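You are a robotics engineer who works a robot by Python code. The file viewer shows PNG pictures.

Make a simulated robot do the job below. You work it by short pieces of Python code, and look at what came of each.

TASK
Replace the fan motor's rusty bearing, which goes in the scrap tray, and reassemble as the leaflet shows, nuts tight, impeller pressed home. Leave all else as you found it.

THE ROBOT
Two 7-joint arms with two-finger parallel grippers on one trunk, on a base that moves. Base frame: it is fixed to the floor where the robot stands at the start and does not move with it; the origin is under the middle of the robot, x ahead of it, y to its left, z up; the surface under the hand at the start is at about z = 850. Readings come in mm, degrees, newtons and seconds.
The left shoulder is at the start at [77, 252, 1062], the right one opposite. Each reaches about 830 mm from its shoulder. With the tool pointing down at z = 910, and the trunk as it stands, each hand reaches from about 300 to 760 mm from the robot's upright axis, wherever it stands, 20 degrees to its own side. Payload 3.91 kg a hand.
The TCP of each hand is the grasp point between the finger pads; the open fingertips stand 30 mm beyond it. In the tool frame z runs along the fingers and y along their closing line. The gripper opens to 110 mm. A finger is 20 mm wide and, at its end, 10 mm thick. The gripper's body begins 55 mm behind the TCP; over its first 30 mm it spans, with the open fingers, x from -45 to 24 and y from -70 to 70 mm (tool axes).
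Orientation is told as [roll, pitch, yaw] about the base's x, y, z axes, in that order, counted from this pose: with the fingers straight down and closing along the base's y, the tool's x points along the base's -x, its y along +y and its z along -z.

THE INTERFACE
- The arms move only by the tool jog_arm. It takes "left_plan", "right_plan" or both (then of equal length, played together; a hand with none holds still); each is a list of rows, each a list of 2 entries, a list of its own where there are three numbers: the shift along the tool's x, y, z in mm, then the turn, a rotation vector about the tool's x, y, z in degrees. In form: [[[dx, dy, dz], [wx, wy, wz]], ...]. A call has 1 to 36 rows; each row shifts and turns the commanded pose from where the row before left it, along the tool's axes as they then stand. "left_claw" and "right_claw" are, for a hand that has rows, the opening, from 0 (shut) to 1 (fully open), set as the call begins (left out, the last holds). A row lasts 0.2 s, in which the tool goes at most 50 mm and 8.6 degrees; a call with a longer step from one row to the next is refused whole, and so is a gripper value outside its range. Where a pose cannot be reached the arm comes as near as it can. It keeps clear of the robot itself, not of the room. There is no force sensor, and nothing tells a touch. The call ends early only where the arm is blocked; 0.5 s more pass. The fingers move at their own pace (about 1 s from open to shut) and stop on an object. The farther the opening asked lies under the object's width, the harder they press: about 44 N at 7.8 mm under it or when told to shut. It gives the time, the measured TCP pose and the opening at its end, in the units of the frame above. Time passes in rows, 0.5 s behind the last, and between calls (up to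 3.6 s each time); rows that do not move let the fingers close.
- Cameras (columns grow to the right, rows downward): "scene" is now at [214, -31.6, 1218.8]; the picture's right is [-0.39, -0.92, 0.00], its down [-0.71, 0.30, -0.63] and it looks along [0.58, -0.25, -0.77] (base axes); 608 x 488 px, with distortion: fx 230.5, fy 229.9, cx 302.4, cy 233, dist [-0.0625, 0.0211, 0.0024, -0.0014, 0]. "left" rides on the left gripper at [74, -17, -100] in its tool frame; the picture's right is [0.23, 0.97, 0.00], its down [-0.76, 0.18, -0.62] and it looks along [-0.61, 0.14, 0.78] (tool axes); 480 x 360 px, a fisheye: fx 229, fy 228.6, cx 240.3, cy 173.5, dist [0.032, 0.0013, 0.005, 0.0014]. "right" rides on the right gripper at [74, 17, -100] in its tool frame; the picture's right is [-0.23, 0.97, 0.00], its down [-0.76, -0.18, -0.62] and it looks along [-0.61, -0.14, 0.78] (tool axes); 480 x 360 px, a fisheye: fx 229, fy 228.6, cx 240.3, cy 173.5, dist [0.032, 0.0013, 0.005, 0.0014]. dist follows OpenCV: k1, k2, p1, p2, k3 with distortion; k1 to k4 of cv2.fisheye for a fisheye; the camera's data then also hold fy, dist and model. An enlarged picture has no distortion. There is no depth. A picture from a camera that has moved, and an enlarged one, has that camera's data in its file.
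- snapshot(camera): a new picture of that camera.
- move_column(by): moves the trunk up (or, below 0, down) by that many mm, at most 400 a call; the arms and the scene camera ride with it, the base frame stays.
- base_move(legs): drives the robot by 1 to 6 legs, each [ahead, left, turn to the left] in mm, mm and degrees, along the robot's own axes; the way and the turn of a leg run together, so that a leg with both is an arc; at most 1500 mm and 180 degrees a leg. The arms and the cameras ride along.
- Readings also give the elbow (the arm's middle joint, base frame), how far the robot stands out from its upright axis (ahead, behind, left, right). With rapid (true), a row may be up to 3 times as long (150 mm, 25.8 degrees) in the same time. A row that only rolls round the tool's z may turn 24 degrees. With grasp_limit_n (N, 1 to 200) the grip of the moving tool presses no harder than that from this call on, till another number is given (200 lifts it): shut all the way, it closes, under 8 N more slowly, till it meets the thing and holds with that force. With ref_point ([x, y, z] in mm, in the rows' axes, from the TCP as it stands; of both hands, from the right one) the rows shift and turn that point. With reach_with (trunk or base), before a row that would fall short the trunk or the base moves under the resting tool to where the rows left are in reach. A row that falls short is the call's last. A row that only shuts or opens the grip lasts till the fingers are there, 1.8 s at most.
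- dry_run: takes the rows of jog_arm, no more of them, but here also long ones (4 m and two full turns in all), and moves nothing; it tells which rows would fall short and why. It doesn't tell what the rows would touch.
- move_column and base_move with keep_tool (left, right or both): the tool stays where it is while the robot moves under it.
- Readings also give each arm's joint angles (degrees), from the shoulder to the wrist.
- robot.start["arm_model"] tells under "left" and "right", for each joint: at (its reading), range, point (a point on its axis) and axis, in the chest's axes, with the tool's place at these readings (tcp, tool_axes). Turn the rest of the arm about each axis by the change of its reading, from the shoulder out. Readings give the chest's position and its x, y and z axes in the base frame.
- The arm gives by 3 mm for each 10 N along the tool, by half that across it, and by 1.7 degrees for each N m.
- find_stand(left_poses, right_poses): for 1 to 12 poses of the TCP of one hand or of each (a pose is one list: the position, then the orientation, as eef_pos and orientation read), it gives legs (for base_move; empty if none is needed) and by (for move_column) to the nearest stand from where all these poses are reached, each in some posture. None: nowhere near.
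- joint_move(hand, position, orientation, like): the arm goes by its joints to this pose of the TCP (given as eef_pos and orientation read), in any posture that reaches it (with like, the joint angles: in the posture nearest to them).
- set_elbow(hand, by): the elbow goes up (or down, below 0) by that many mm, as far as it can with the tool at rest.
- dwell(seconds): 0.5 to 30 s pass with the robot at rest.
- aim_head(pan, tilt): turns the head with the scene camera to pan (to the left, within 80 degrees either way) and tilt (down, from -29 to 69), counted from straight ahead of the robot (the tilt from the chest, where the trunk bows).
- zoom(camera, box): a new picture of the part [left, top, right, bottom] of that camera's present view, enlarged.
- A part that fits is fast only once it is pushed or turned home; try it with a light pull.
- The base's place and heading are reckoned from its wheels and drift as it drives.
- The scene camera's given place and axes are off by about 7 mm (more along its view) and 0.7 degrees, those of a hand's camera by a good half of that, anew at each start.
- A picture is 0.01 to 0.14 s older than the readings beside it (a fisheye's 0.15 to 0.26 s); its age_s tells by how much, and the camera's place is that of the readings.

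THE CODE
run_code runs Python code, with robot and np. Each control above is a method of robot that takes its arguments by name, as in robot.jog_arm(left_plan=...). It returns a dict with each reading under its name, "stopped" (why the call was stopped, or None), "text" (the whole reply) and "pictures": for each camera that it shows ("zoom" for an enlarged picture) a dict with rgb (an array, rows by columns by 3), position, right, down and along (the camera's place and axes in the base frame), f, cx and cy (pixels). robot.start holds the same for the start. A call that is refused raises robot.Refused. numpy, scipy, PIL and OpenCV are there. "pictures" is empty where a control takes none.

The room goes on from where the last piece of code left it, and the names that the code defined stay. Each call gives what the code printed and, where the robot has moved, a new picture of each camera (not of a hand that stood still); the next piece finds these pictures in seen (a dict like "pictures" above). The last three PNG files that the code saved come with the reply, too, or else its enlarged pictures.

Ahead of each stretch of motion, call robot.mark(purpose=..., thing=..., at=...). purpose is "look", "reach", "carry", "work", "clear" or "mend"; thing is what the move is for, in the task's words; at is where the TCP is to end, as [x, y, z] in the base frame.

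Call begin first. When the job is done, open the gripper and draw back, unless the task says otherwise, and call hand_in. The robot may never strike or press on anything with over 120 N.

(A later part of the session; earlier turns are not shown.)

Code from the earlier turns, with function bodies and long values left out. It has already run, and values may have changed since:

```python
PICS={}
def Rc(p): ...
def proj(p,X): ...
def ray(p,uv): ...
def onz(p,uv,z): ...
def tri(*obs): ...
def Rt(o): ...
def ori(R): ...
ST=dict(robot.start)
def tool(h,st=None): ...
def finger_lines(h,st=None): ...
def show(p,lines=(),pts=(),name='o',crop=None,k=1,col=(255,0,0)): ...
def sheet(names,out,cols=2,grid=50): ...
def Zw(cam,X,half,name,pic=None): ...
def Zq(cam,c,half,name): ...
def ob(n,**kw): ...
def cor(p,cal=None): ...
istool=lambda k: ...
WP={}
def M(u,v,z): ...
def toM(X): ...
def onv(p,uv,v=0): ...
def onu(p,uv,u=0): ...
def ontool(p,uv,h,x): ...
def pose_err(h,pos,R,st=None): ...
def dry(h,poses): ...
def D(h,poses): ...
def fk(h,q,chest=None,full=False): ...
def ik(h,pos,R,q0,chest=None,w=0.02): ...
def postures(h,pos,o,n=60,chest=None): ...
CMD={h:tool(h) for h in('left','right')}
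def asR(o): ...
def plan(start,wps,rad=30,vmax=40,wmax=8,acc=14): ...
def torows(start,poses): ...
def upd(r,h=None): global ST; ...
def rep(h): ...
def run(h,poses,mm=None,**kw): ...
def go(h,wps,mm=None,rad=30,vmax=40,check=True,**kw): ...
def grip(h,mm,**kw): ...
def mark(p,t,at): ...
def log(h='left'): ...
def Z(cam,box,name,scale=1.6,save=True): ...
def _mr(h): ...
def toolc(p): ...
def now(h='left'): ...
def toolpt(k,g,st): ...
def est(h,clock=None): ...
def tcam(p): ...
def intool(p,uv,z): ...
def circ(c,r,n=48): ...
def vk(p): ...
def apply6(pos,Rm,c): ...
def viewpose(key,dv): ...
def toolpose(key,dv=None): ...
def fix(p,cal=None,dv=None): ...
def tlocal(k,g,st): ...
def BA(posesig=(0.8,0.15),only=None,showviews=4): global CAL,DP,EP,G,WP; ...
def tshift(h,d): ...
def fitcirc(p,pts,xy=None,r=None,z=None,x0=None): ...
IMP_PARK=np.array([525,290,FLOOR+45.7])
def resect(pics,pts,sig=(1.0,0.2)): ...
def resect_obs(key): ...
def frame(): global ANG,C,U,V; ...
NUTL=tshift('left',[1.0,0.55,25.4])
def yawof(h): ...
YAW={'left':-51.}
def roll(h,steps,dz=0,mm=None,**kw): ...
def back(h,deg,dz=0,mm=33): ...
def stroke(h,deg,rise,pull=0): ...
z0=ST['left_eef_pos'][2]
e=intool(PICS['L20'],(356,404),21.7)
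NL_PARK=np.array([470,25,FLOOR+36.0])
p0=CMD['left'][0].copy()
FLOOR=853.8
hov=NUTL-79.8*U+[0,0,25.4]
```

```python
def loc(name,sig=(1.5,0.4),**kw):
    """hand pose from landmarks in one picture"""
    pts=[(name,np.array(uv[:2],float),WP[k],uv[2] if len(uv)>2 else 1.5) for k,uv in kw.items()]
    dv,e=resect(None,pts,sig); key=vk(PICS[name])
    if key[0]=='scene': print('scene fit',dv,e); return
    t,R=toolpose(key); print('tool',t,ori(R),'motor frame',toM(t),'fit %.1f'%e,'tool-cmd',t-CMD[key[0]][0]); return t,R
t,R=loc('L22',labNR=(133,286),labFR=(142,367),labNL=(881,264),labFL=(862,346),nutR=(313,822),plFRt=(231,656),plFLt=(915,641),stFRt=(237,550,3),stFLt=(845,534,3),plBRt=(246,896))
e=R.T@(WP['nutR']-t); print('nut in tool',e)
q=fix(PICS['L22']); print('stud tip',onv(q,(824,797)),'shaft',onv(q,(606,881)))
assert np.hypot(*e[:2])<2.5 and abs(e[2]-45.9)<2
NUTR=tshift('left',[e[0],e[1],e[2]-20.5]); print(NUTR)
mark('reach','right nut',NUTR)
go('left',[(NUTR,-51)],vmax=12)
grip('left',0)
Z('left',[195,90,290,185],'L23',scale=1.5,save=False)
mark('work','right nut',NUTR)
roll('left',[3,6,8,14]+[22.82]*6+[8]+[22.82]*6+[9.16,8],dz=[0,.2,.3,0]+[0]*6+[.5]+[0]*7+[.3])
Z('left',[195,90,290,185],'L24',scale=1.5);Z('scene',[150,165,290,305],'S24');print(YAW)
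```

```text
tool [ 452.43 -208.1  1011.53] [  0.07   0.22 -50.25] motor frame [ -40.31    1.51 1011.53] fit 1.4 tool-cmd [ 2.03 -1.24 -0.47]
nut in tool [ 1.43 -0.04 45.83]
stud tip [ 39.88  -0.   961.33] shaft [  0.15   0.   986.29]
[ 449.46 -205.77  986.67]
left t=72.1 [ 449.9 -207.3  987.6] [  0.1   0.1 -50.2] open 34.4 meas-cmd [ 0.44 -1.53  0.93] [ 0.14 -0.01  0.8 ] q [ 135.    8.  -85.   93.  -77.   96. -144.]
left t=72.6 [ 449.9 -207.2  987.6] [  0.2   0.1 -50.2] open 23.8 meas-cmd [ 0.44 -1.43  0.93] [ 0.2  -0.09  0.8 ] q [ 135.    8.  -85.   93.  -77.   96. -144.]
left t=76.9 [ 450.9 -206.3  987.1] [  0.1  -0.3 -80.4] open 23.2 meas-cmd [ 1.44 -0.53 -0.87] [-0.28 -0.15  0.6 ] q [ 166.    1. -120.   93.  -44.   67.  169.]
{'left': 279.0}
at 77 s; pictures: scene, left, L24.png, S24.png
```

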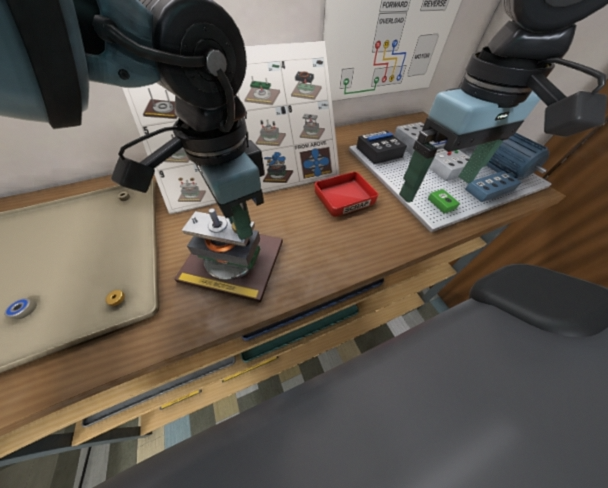

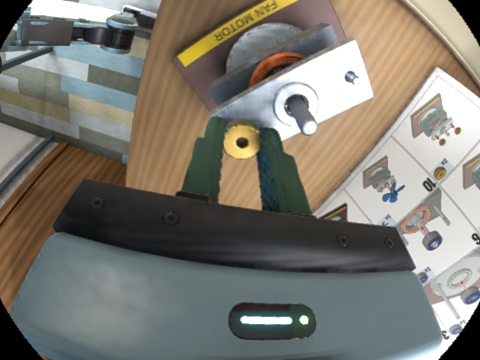

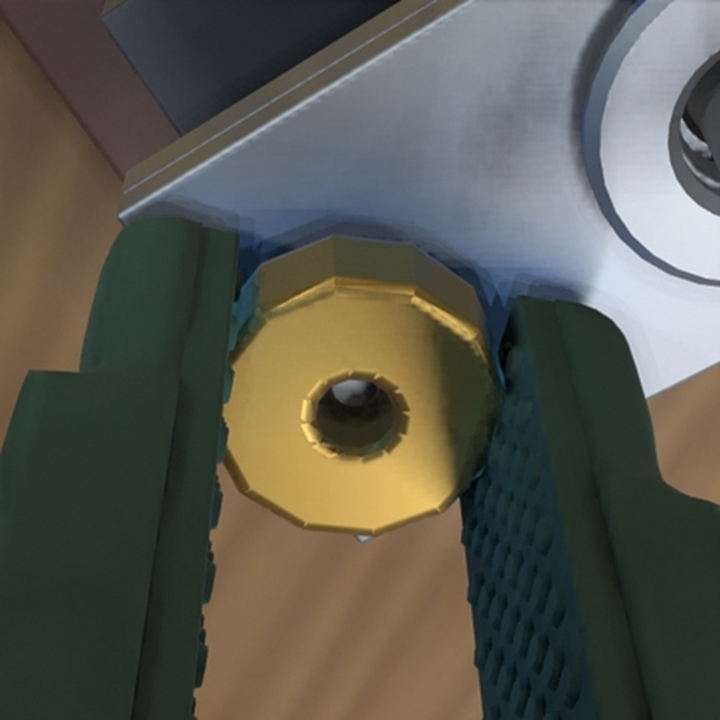

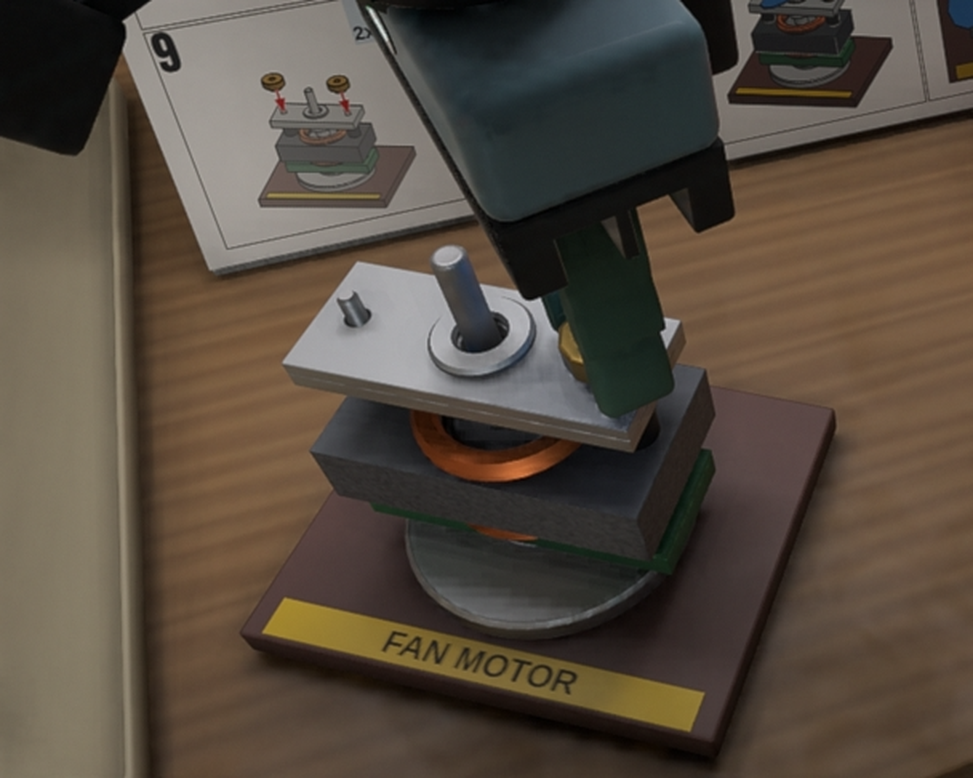

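```python
for k in range(4):
    back('left',-330)
    grip('left',0); z0=ST['left_eef_pos'][2]
    stroke('left',330,1.3,pull=3.5 if k==3 else 0)
    print('rise',ST['left_eef_pos'][2]-z0)
    if k==2: Z('left',[195,90,290,185],'L25a',scale=1.5)
Z('left',[195,90,290,185],'L25',scale=1.5);Z('scene',[150,165,290,305],'S25');
```

```text
left t=77.5 [ 450.9 -205.9  987. ] [  0.1  -0.3 -80.4] open 33.1 meas-cmd [ 1.44 -0.13 -0.97] [-0.28 -0.15  0.6 ] q [ 166.    1. -120.   93.  -44.   67.  169.]
left t=81.1 [ 452.1 -206.   988.2] [ -0.2   0.  -50.2] open 33.1 meas-cmd [ 2.64 -0.23  0.23] [-0.13  0.15  0.8 ] q [ 132.    8.  -81.   93.  -80.   99. -144.]
left t=81.6 [ 449.8 -207.   988.8] [ -0.2  -0.1 -50.5] open 24.2 meas-cmd [ 0.34 -1.23  0.83] [-0.2   0.09  0.5 ] q [ 132.    8.  -81.   93.  -80.   99. -144.]
left t=85.2 [ 451.6 -207.4  989.4] [  0.1   0.  -80.4] open 24.1 meas-cmd [ 2.14 -1.63  0.13] [ 0.02 -0.1   0.6 ] q [ 162.    3. -115.   93.  -49.   71.  173.]
rise 0.6000000000000227
left t=85.7 [ 451.4 -206.9  990.6] [ -0.1   0.  -80.3] open 33.4 meas-cmd [ 1.94 -1.13  1.33] [-0.02  0.1   0.7 ] q [ 162.    3. -115.   93.  -49.   71.  173.]
left t=89.2 [ 453.2 -207.   988.8] [  0.   -0.1 -50.3] open 33.4 meas-cmd [ 3.74 -1.23 -0.47] [-0.08 -0.06  0.7 ] q [ 132.    8.  -81.   93.  -80.   99. -144.]
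left t=89.7 [ 451.  -207.3  989.2] [ -0.2  -0.2 -50.4] open 24.6 meas-cmd [ 1.54 -1.53 -0.07] [-0.28  0.03  0.6 ] q [ 132.    8.  -81.   93.  -80.   99. -144.]
left t=93.3 [ 451.1 -206.3  990. ] [ -0.1   0.2 -80.4] open 24.6 meas-cmd [ 1.64 -0.53 -0.57] [0.18 0.13 0.6 ] q [ 162.    3. -116.   93.  -49.   71.  172.]
rise 0.7999999999999545
left t=93.8 [ 451.5 -206.6  990.6] [ -0.1   0.  -80.3] open 32.6 meas-cmd [ 2.04 -0.83  0.03] [-0.02  0.1   0.7 ] q [ 162.    3. -116.   92.  -48.   71.  172.]
left t=97.2 [ 451.4 -206.8  990.2] [ -0.3  -0.1 -50.1] open 32.6 meas-cmd [ 1.94 -1.03 -0.37] [-0.27  0.17  0.9 ] q [ 132.    8.  -81.   93.  -80.  100. -143.]
left t=97.7 [ 451.5 -206.7  990.1] [ -0.3   0.  -50.2] open 22.9 meas-cmd [ 2.04 -0.93 -0.47] [-0.19  0.23  0.8 ] q [ 132.    8.  -81.   93.  -80.  100. -143.]
left t=101.3 [ 451.5 -206.8  991. ] [  0.1   0.  -80. ] open 22.9 meas-cmd [ 2.04 -1.03 -0.87] [ 0.02 -0.1   1.  ] q [ 162.    3. -116.   93.  -49.   71.  173.]
rise 0.8999999999999773
left t=101.9 [ 450.8 -206.9  993.1] [  0.1   0.1 -80.2] open 33.0 meas-cmd [ 1.34 -1.13  1.23] [ 0.11 -0.08  0.8 ] q [ 162.    3. -115.   92.  -49.   71.  173.]
left t=105.3 [ 450.  -206.9  990.1] [ -0.2  -0.1 -50.2] open 33.0 meas-cmd [ 0.54 -1.13 -1.77] [-0.2   0.09  0.8 ] q [ 132.    8.  -80.   93.  -80.  100. -143.]
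left t=106.3 [ 449.7 -207.1  990. ] [  0.1   0.1 -50.1] open 24.5 meas-cmd [ 0.24 -1.33 -1.87] [ 0.14 -0.01  0.9 ] q [ 132.    7.  -80.   93.  -80.  100. -143.]
left t=110.5 [ 450.5 -207.1  996.1] [  0.1   0.1 -80.1] open 24.5 meas-cmd [ 1.04 -1.33 -0.57] [ 0.12 -0.08  0.9 ] q [ 162.    3. -115.   92.  -49.   72.  173.]
rise 6.100000000000023
at 111 s; pictures: scene, left, L25a.png, L25.png, S25.png
```

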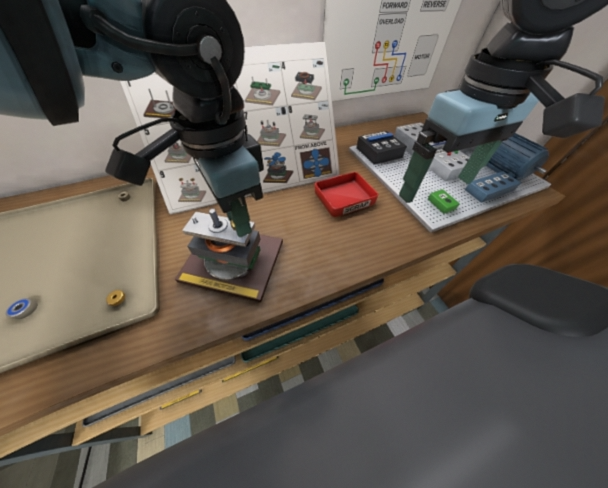

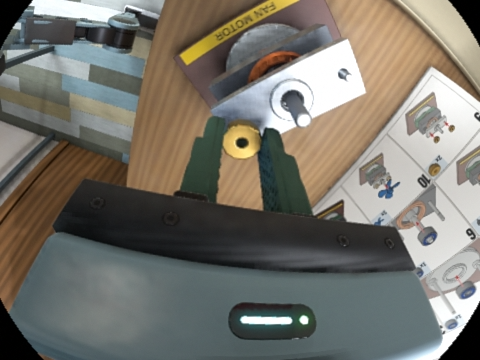

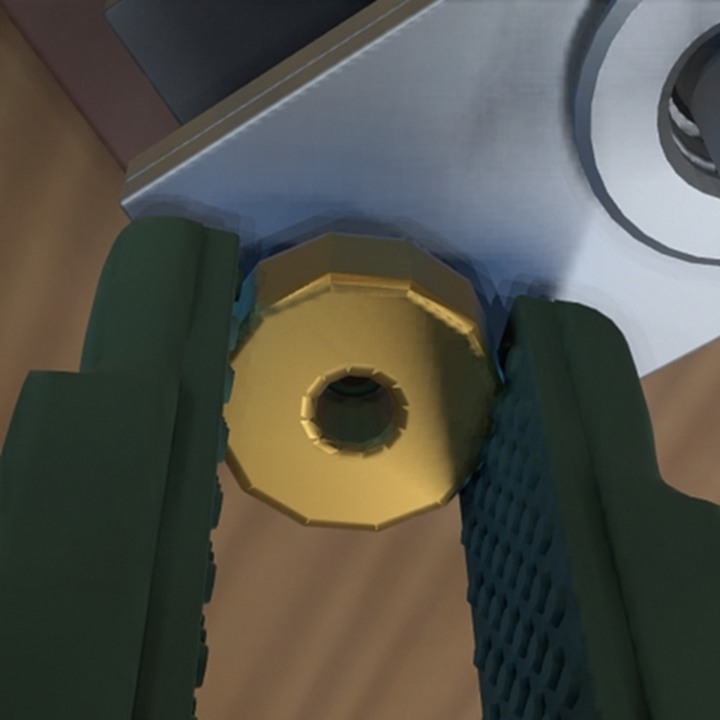

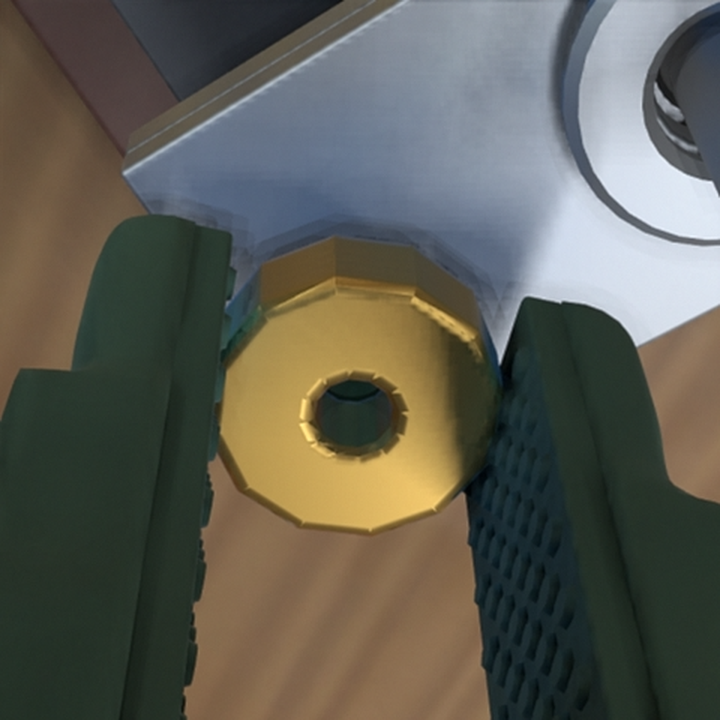

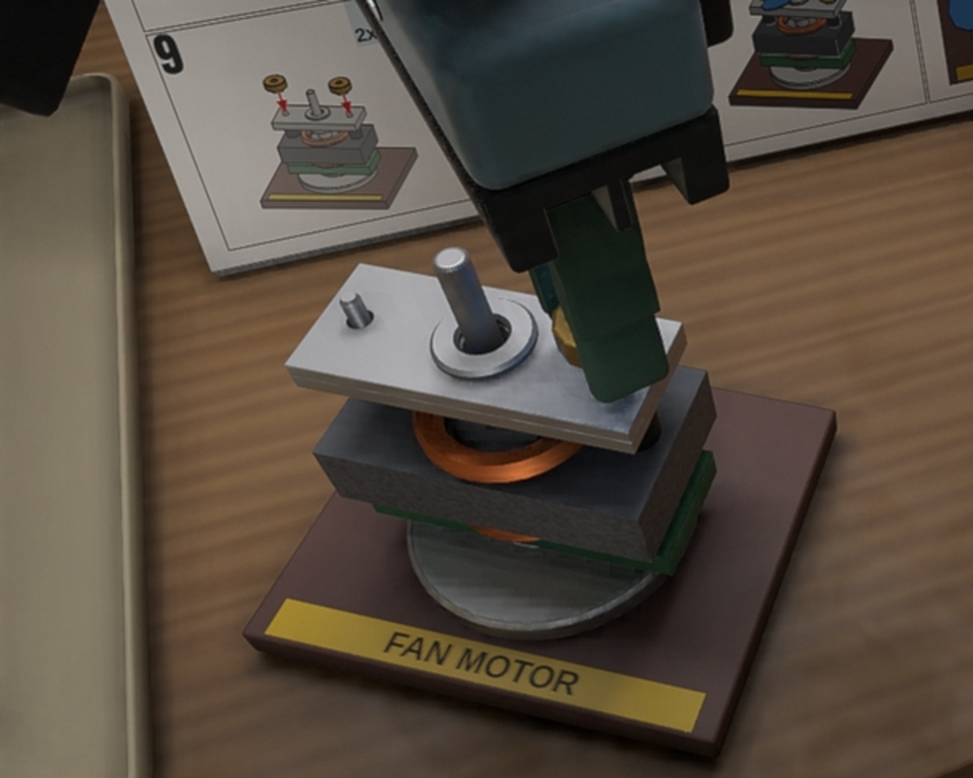

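```python
NR_PARK=np.array([470,82,FLOOR+34.2])
p0=CMD['left'][0].copy()
mark('carry','right nut',NR_PARK)
go('left',[(p0+[0,0,14],279,7),(p0+[0,0,48],255),([*NR_PARK[:2],1010],150),(NR_PARK+[0,0,10],114),(NR_PARK,114,5)],rad=[0,15,60,0]); YAW['left']=114.
mark('clear','right nut',NR_PARK)
grip('left',34)
Z('left',[195,90,290,185],'L26',scale=1.5)
hov=(NUTL+NUTR)/2; hov[2]=1025
mark('reach','top plate',hov)
run('left',plan(CMD['left'],[(NR_PARK+[0,0,25],114)],vmax=25)[:0]+[CMD['left']][:0]+plan(CMD['left'],[(NR_PARK+[0,0,30],114),([*NR_PARK[:2],1020],100),(hov+[0,0,12],ANG-.7),(hov,ANG-.7,10)],rad=[0,60,10]),mm=54); YAW['left']=ANG-.7
Z('left',[150,0,340,190],'L27',scale=2.2);Z('scene',[175,195,265,267],'S27',scale=2)
```

```text
left t=116.4 [468.6  81.6 888.6] [ -0.1   0.3 115. ] open 24.5 meas-cmd [-1.4 -0.4  0.6] [-0.23 -0.22  1.  ] q [132.  55. -99. 116. -85.  86.  -5.]
left t=116.9 [468.8  81.6 888.5] [  0.2  -0.1 115. ] open 34.2 meas-cmd [-1.2 -0.4  0.5] [0.01 0.22 1.  ] q [132.  55. -99. 116. -85.  86.  -5.]
left t=119.9 [ 472.9 -175.9 1024.7] [ 0.1 -0.1 54.5] open 54.3 meas-cmd [-0.37 -1.95 -0.3 ] [0.14 0.02 1.  ] q [141.  12. -86.  90. -72.  97. -46.]
at 120 s; pictures: scene, left, L26.png, L27.png, S27.png
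```

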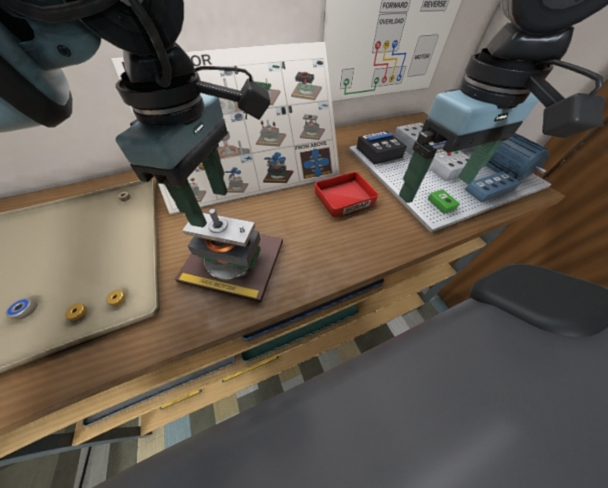

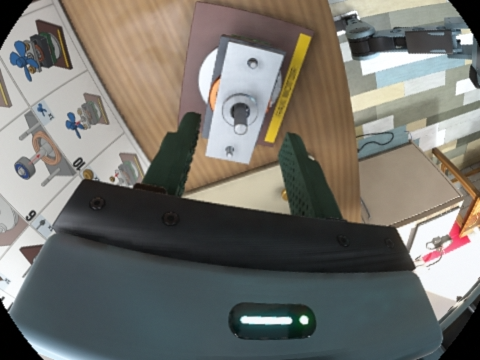

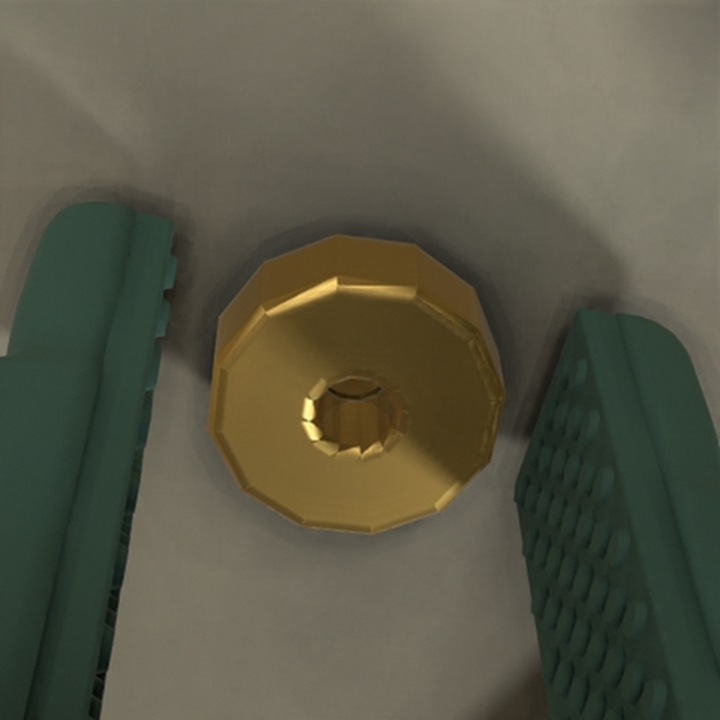

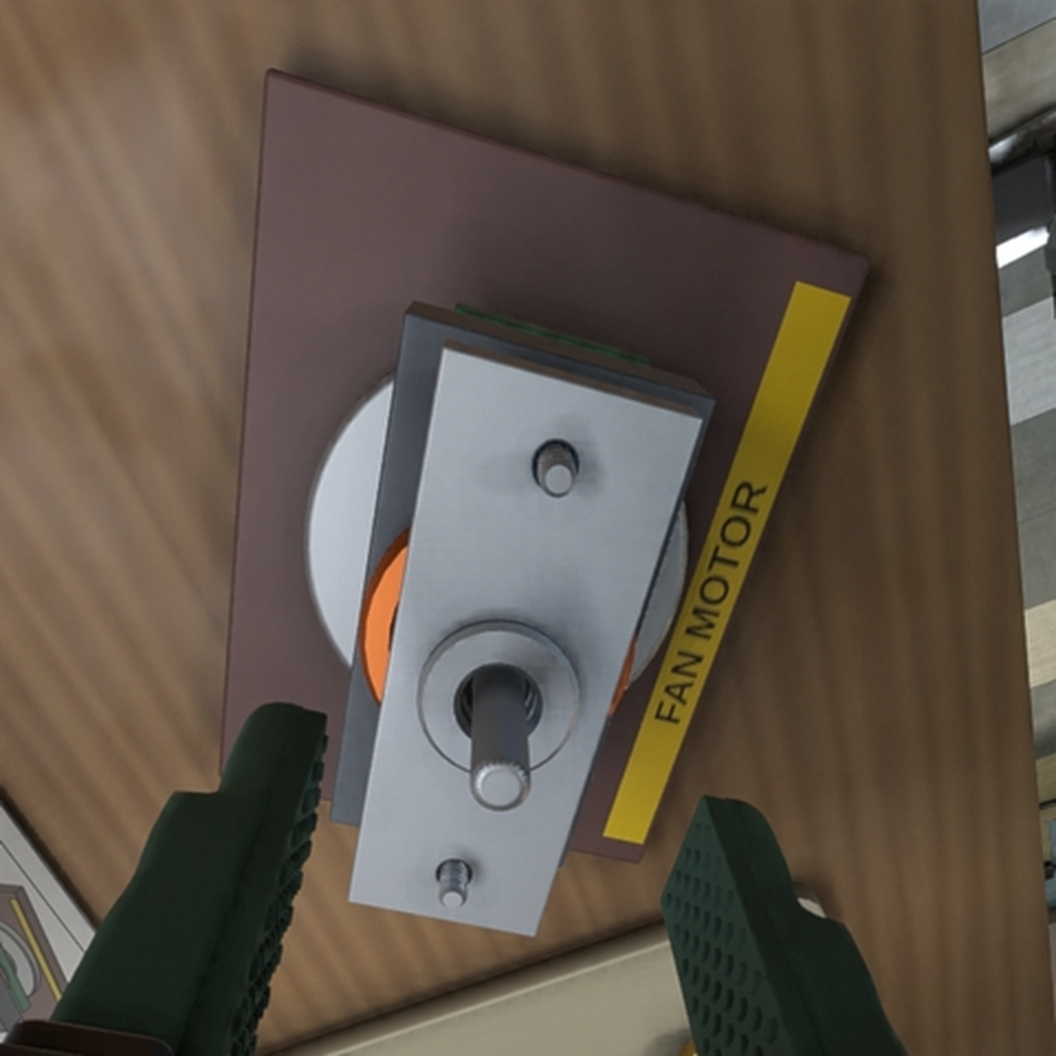

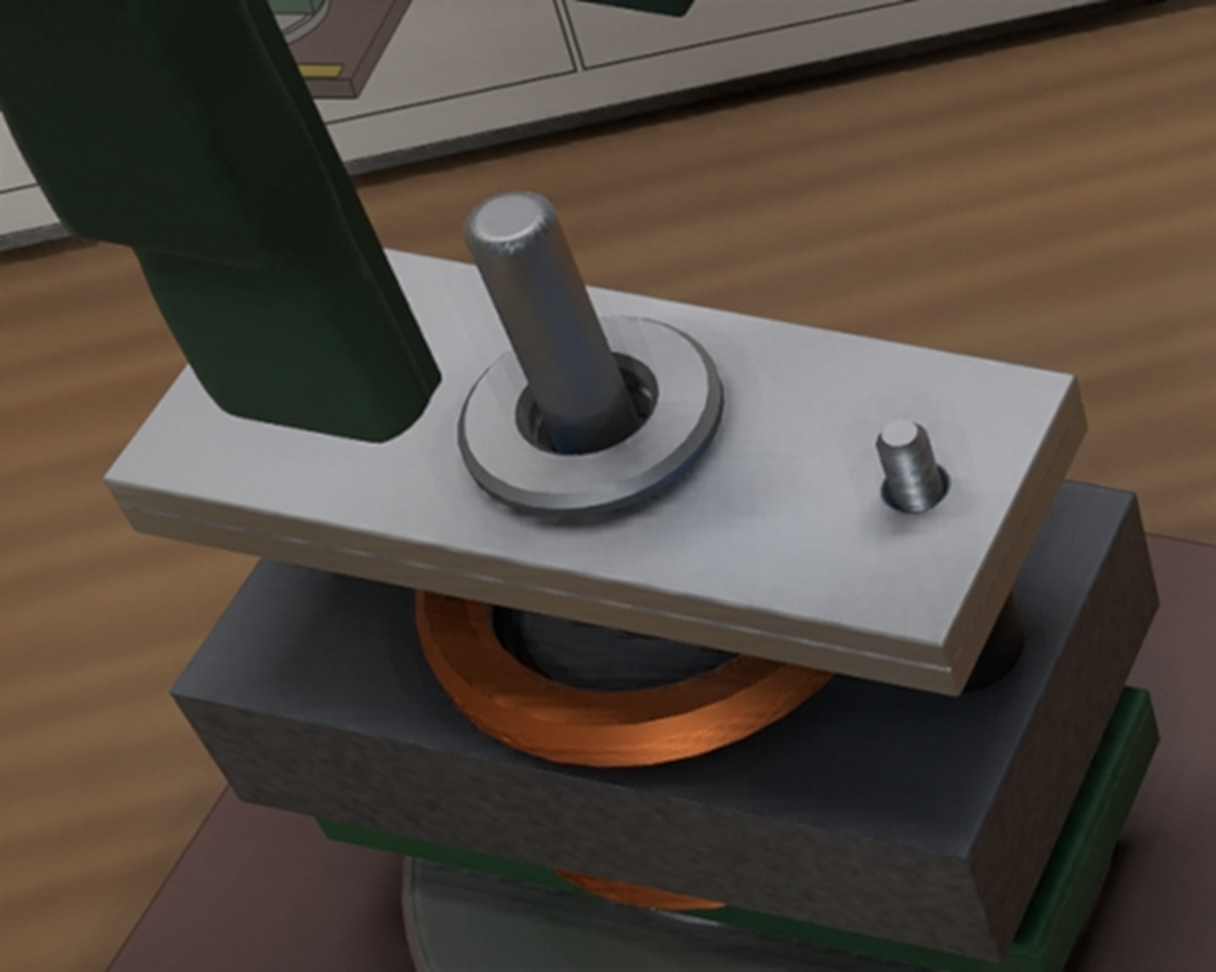

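```python
ob('L22',labNR=(133,286),labFR=(142,367),labNL=(881,264),labFL=(862,346),nutR=(313,822,2),plFRt=(231,656,2),plFLt=(915,641,2),stFRt=(237,550,3),stFLt=(845,534,3),plBRt=(246,896,2),studL=(824,797,1.5),shaft=(606,881,2),plBLt=(835,883,2))
ob('L27',labNR=(851,297),labFR=(797,281),labNL=(643,843),labFL=(603,837),plFRt=(701,419,2),plBRt=(443,349,2),plBLt=(349,901,2),plFLt=(534,936,2),stFRt=(715,400,2),stBRt=(406,314,2),studR=(558,479,1.5),studL=(452,899,1.5),shaft=(500,785,2))
ob('S27',studR=(899,433,1.5),shaft=(510,217,2),plFLt=(105,479,2),plFRt=(944,643,2),plBRt=(1074,375,2),stFLt=(171,692,2),stFRt=(965,855,2),stBRt=(1134,491,2))
ob('S21',studL=(259,311,2),shaft=(507,214,2),plFLt=(104,477,2),plFRt=(943,642,2),plBRt=(1074,374,2),plBLt=(286,229,2),stFLt=(170,691,2),stFRt=(965,854,2),stBRt=(1134,490,2),nutR=(890,404,2))
BA(only=['studL','studR','shaft','nutL','nutR','nb','labNL'],showviews=5); frame()
for k in WP:
    if k[:2] in('pl','st','sh'): print(k,toM(WP[k]))
t,R=toolpose(('left',ST['clock'])); print(toM(t),ori(R),'tool-cmd',t-CMD['left'][0])
```

```text
scene [ 0.61  2.39 -7.58 -0.12  0.4  -0.21] +- [0.58 0.72 0.87 0.1  0.09 0.08]
left [-2.05  2.16  0.78  0.22  0.19  0.15] +- [0.12 0.38 0.54 0.08 0.06 0.05]
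right [-1.86  3.17  5.75  0.11  0.02  0.22] +- [0.14 0.39 0.53 0.1  0.07 0.06]
G [ 23.14  25.18  45.89 -63.72   9.68   0.65  30.05] EP [-0.34  0.6  -0.02 -0.05 -0.   -0.01]
labNL [464.76 -78.62 862.88] [0.53 0.56 0.79]
nb [509.04 166.81 867.15] [0.87 1.17 1.12]
nutL [ 497.89 -141.85  965.68] [0.5  0.45 0.73]
nutR [ 451.18 -206.53  965.56] [0.48 0.41 0.75]
shaft [ 474.36 -174.21  986.3 ] [0.55 0.43 0.79]
studL [ 498.02 -141.86  960.74] [0.61 0.49 0.87]
studR [ 451.14 -206.6   960.97] [0.49 0.42 0.8 ]
('scene', 17.2) [-0.28  0.59  0.16  0.04  0.01  0.07] [ 215.28 -204.3  1215.8 ]
('scene', 65.3) [ 0.06  0.2   0.12  0.   -0.01  0.02] [ 215.11 -204.63 1217.48]
('left', 71.0) [-0.55  0.75  1.17 -0.03 -0.04 -0.02] [ 452.05 -207.77 1011.39] [  0.08   0.22 -50.26]
('left', 119.9) [-0.03  0.57 -0.29 -0.08 -0.03  0.02] [ 473.45 -174.32 1025.64] [ 0.11 -0.26 54.41]
('scene', 119.9) [ 0.03  0.22  0.01 -0.01  0.02  0.02] [ 214.94 -204.47 1218.16]
rms 1.0015160202560798
  bad L4b Lt_mp [-4.78  1.8 ]
[ 474.54 -174.19    0.  ] 54.23233976169537 [ 39.89   0.04 965.68] [-39.89  -0.04 965.56]
plBLt [ 51.54  20.58 951.56]
plBRt [-51.57  20.7  951.38]
plFLt [ 51.61 -20.45 951.31]
plFRb [-51.7  -20.62 942.31]
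plFRt [-51.8  -20.6  951.39]
shaft [ -0.12  -0.13 986.3 ]
stBRt [-51.87  28.12 921.08]
stFLt [ 51.57 -28.64 920.24]
stFRb [-52.37 -28.6  898.05]
stFRt [-51.6  -28.68 920.66]
studL [ 39.96   0.16 960.74]
studR [-39.98  -0.04 960.97]
[  -0.74   -0.8  1025.64] [ 0.11 -0.26 54.41] tool-cmd [ 0.19 -0.37  0.64]
at 120 s; pictures: none, as the robot has not moved
```

```python
IMP_PARK=np.array([524.2,289.6,IMP_PARK[2]]); NL_PARK[:2]=[469.1,23.9]; NR_PARK[:2]=[468.7,81.6]
def anchor(h,t,R):
    y=ori(R)[2]; y+=360*round((YAW[h]-y)/360); CMD[h]=(np.array(t,float),Rt([0,0,y])); YAW[h]=y
anchor('left',t,R)
PL_GRIP=M(0,0,973.2)
mark('reach','top plate',PL_GRIP)
go('left',[(PL_GRIP,ANG)],vmax=22); YAW['left']=ANG
Z('left',[150,20,340,210],'L28a',scale=2,save=False)
grip('left',0)
Z('left',[150,20,340,210],'L28',scale=2)
mark('carry','top plate',PL_GRIP+[0,0,55])
go('left',[(PL_GRIP+[0,0,22],ANG,5),(PL_GRIP+[0,0,56],ANG,16)],rad=0)
Z('left',[150,20,340,210],'L29',scale=2);Z('scene',[175,195,265,267],'S29',scale=2)
```

```text
left t=121.1 [ 476.1 -173.5  972.8] [ 0.1 -0.2 54.5] open 54.3 meas-cmd [ 1.56  0.69 -0.4 ] [ 0.22 -0.04  0.27] q [136.  13. -89.  94. -76.  93. -44.]
left t=122.1 [ 476.2 -173.5  972.7] [ 0.1 -0.1 54.1] open 42.1 meas-cmd [ 1.66  0.69 -0.5 ] [ 0.14  0.02 -0.13] q [136.  13. -89.  94. -77.  93. -45.]
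left t=124.0 [ 474.5 -173.4 1028.1] [ 0.1 -0.1 54.1] open 42.1 meas-cmd [-0.04  0.79 -1.1 ] [ 0.14  0.02 -0.13] q [140.  12. -86.  90. -72.  98. -46.]
at 124 s; pictures: scene, left, L28.png, L29.png, S29.png
```

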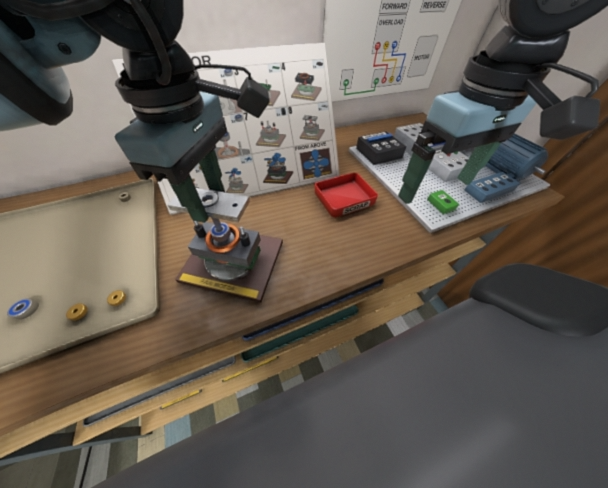

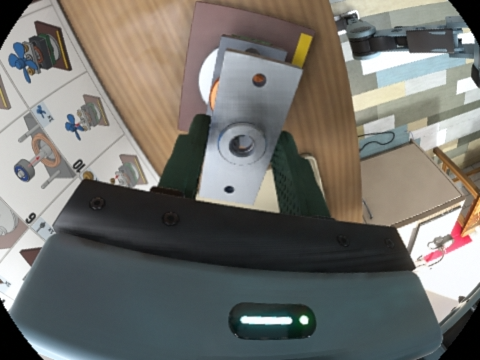

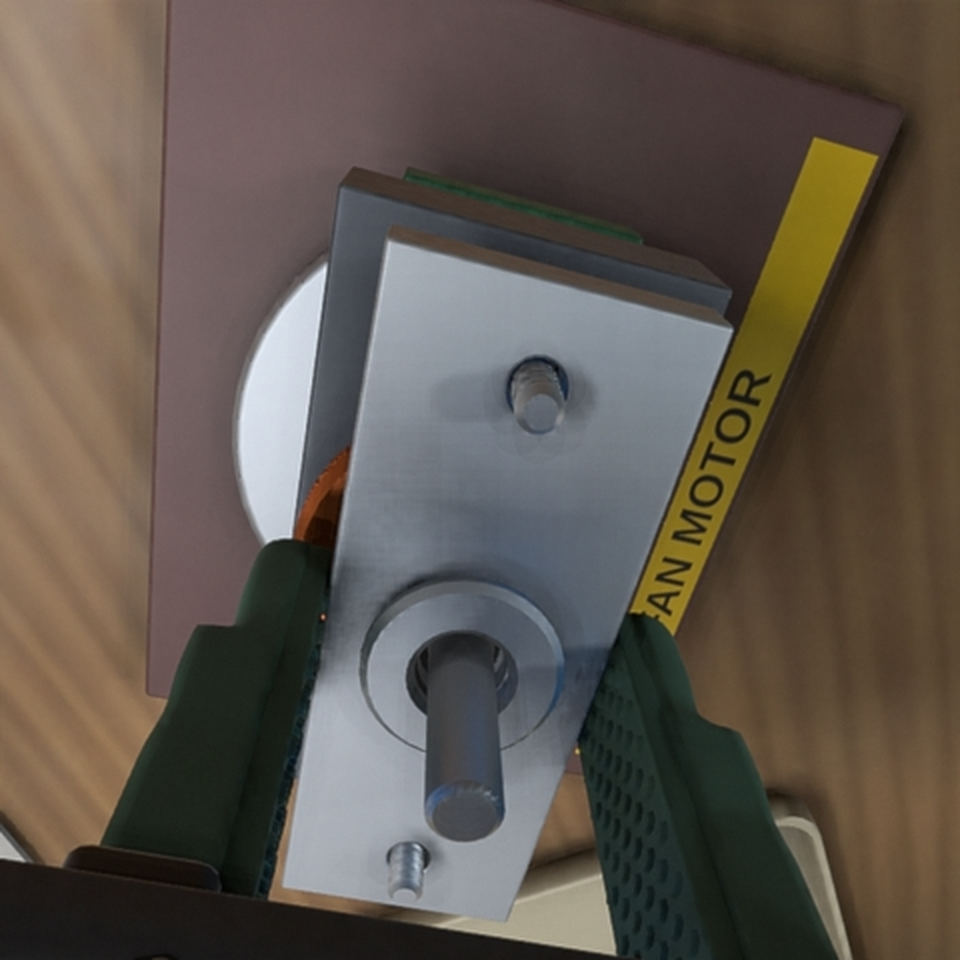

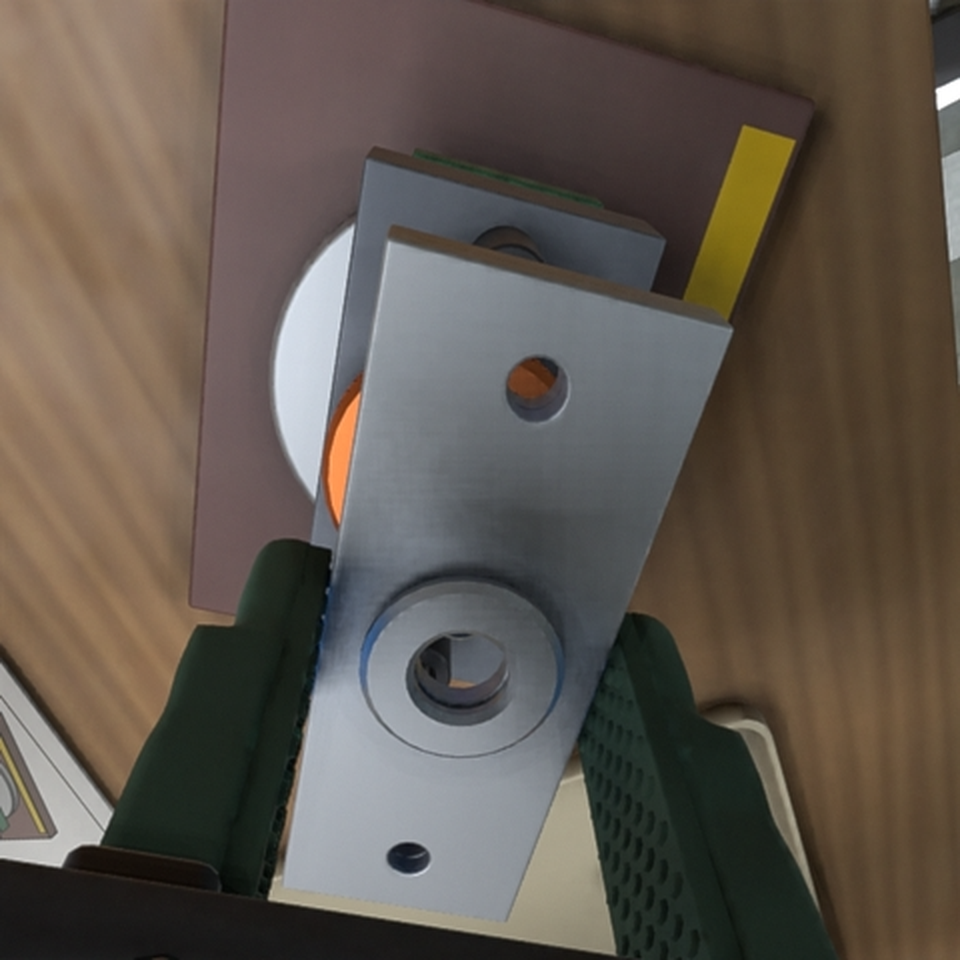

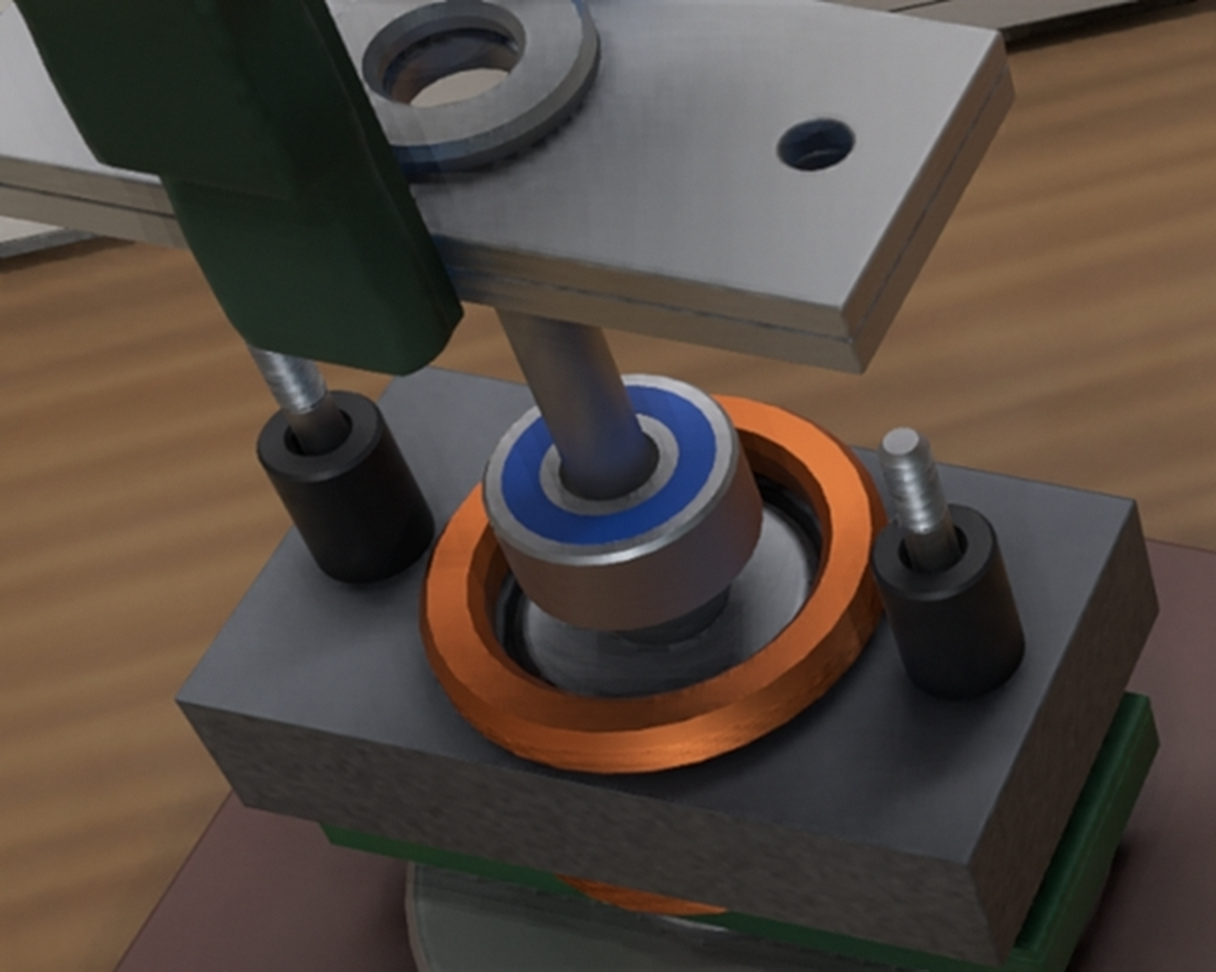

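```python
PL_PARK=np.array([605,52,FLOOR+30.7])
mark('carry','top plate',PL_PARK)
p0=CMD['left'][0]
go('left',[(p0+[0,0,10],ANG),([*PL_PARK[:2],1030],ANG),(PL_PARK+[0,0,10],ANG),(PL_PARK,ANG,5)],rad=[8,70,0])
Z('left',[150,20,340,210],'L30a',scale=2,save=False)
mark('clear','top plate',PL_PARK)
grip('left',52)
Z('left',[150,20,340,210],'L30',scale=2)
hov=M(40,0,1005)
mark('reach','left spacer',hov)
run('left',plan(CMD['left'],[(PL_PARK+[0,0,25],ANG)],vmax=25)[:2],)
```

```text
left t=127.5 [605.5  52.5 882.5] [ 0.1 -0.2 54. ] open 42.1 meas-cmd [ 0.5  0.5 -2. ] [ 0.22 -0.04 -0.23] q [125.  35. -93.  80. -87.  89. -81.]
left t=128.0 [605.6  52.5 882.5] [ 0.  -0.2 54. ] open 51.9 meas-cmd [ 0.6  0.5 -2. ] [ 0.16 -0.12 -0.23] q [125.  35. -93.  80. -87.  89. -81.]
left t=128.8 [604.5  51.7 903.1] [ 0.  -0.1 54. ] open 51.9 meas-cmd [-0.5  -0.3  -0.43] [ 0.08 -0.06 -0.23] q [127.  35. -92.  80. -86.  91. -82.]
at 129 s; pictures: scene, left, L30.png
```

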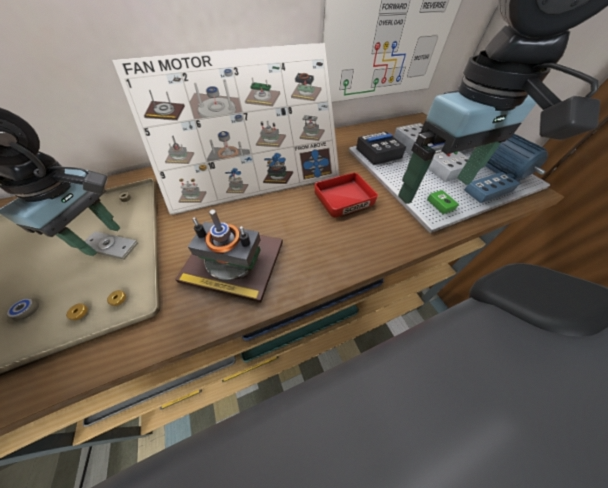

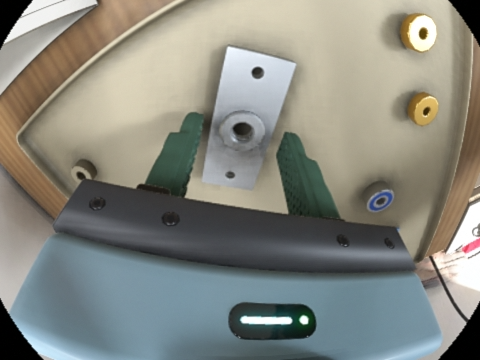

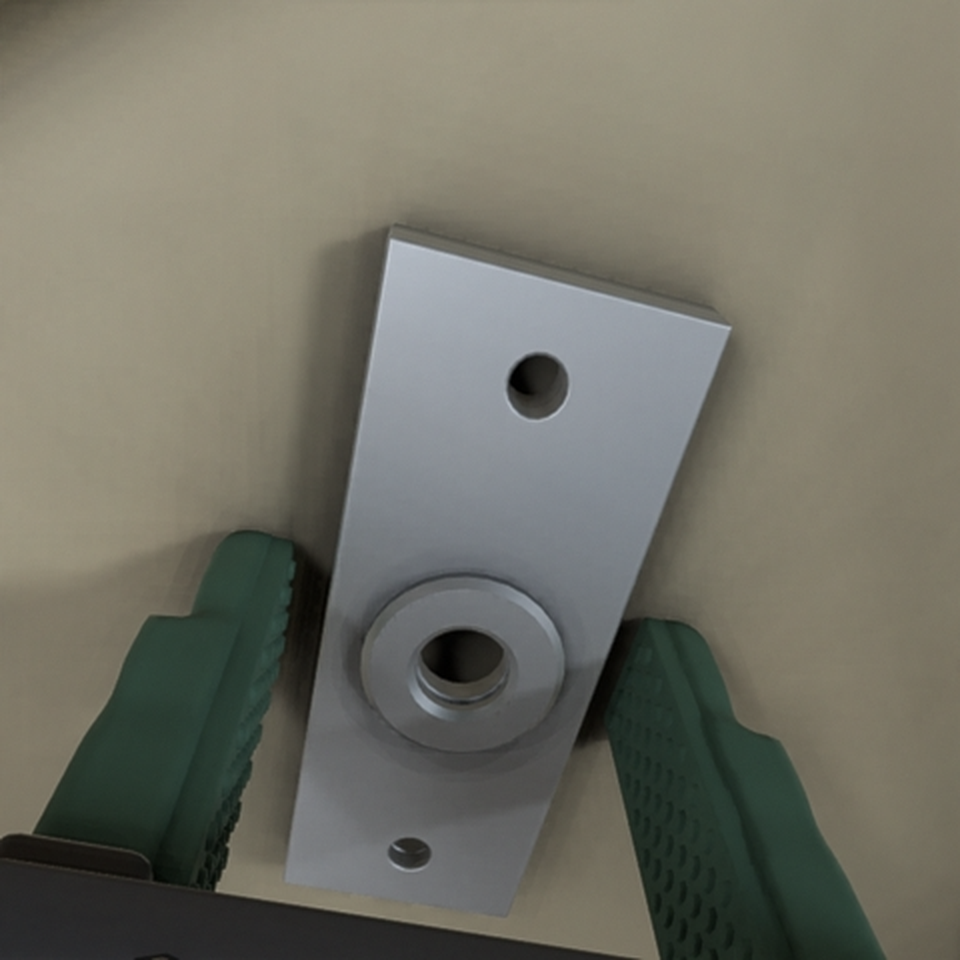

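```python
SL_GRIP=M(39.6,-0.3,957)
mark('reach','left spacer',SL_GRIP)
go('left',[([*PL_PARK[:2],1015],ANG),([*SL_GRIP[:2],1030],ANG),(SL_GRIP+[0,0,25],ANG),(SL_GRIP,ANG,14)],mm=30,rad=[50,25,0])
Z('left',[150,20,340,210],'L31a',scale=2)
grip('left',0)
Z('left',[195,90,290,185],'L31',scale=1.5)
```

```text
left t=131.7 [ 497.6 -141.4  955. ] [-0.1  0.  54.1] open 29.8 meas-cmd [ 0.16  0.49 -2.  ] [-0.06 -0.08 -0.13] q [134.  17. -90.  94. -79.  93. -49.]
left t=132.5 [ 498.  -141.7  955. ] [-0.2  0.  54.1] open 13.8 meas-cmd [ 0.56  0.19 -2.  ] [-0.12 -0.16 -0.13] q [134.  17. -90.  94. -79.  93. -49.]
at 133 s; pictures: scene, left, L31a.png, L31.png
```

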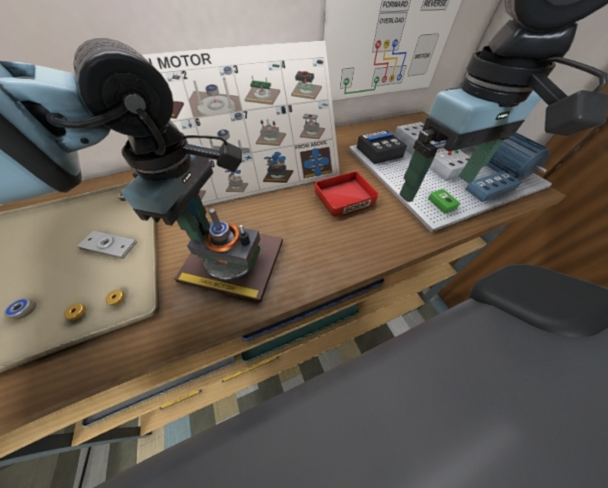

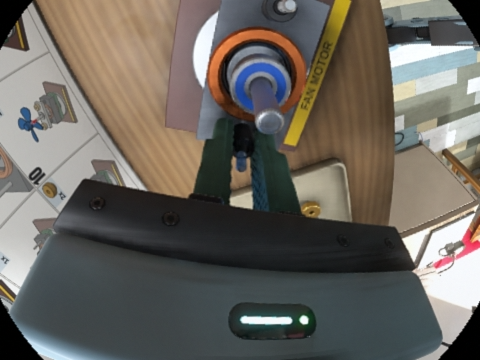

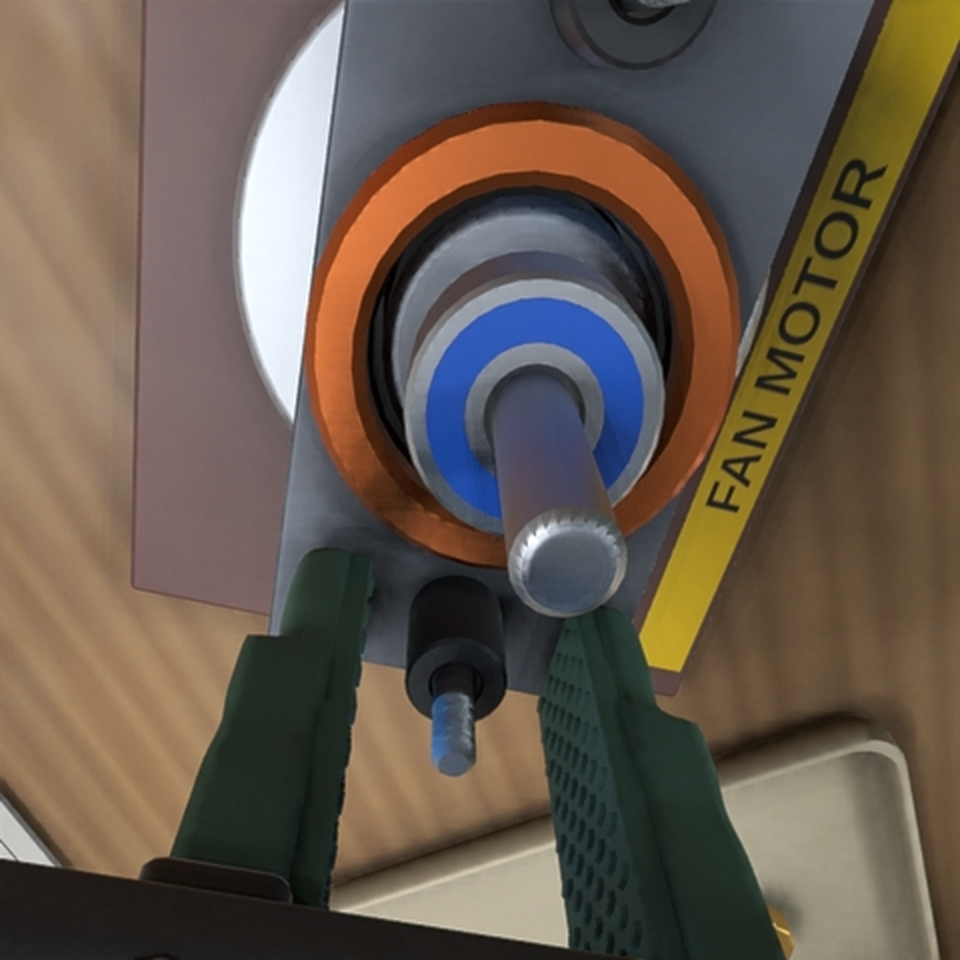

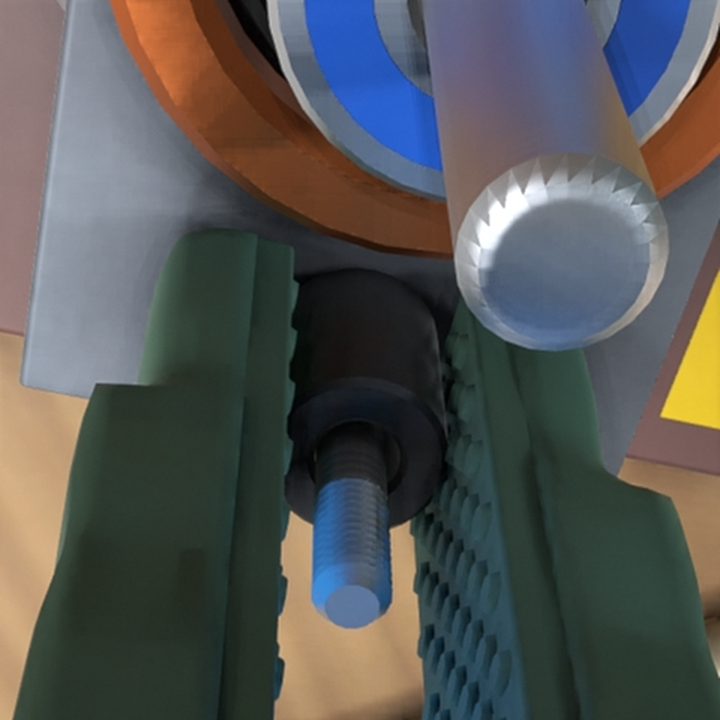

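```python
t,R=loc('L31a',labNL=(682,672),studL=(455,760),shaft=(567,567,2.5),stBLt=None) if False else loc('L31a',labNL=(682,672),studL=(455,760),shaft=(567,567,2.5))
SL_OFF=t[2]-920.7; print(SL_OFF)
dzc=CMD['left'][0][2]-t[2]
SL_PARK=np.array([530,12,FLOOR+SL_OFF+dzc*.5-.3])
mark('carry','left spacer',SL_PARK)
p0=CMD['left'][0]
go('left',[(p0+[0,0,46],ANG,12),(p0+[0,0,62],ANG),([*SL_PARK[:2],1000],ANG),(SL_PARK+[0,0,8],ANG),(SL_PARK,ANG,4)],rad=[0,12,60,0])
Z('left',[195,90,290,185],'L32a',scale=1.5)
```

```text
tool [ 497.04 -141.53  957.51] [-0.28 -0.09 54.12] motor frame [ 39.66  -0.84 957.51] fit 0.8 tool-cmd [-0.4   0.36  0.51]
36.805056866607856
left t=135.8 [529.   12.4 890.8] [-0.1  0.  54.1] open 13.8 meas-cmd [-1.    0.4   0.75] [-0.06 -0.08 -0.13] q [127.  39. -93. 100. -86.  89. -65.]
at 136 s; pictures: scene, left, L32a.png
```

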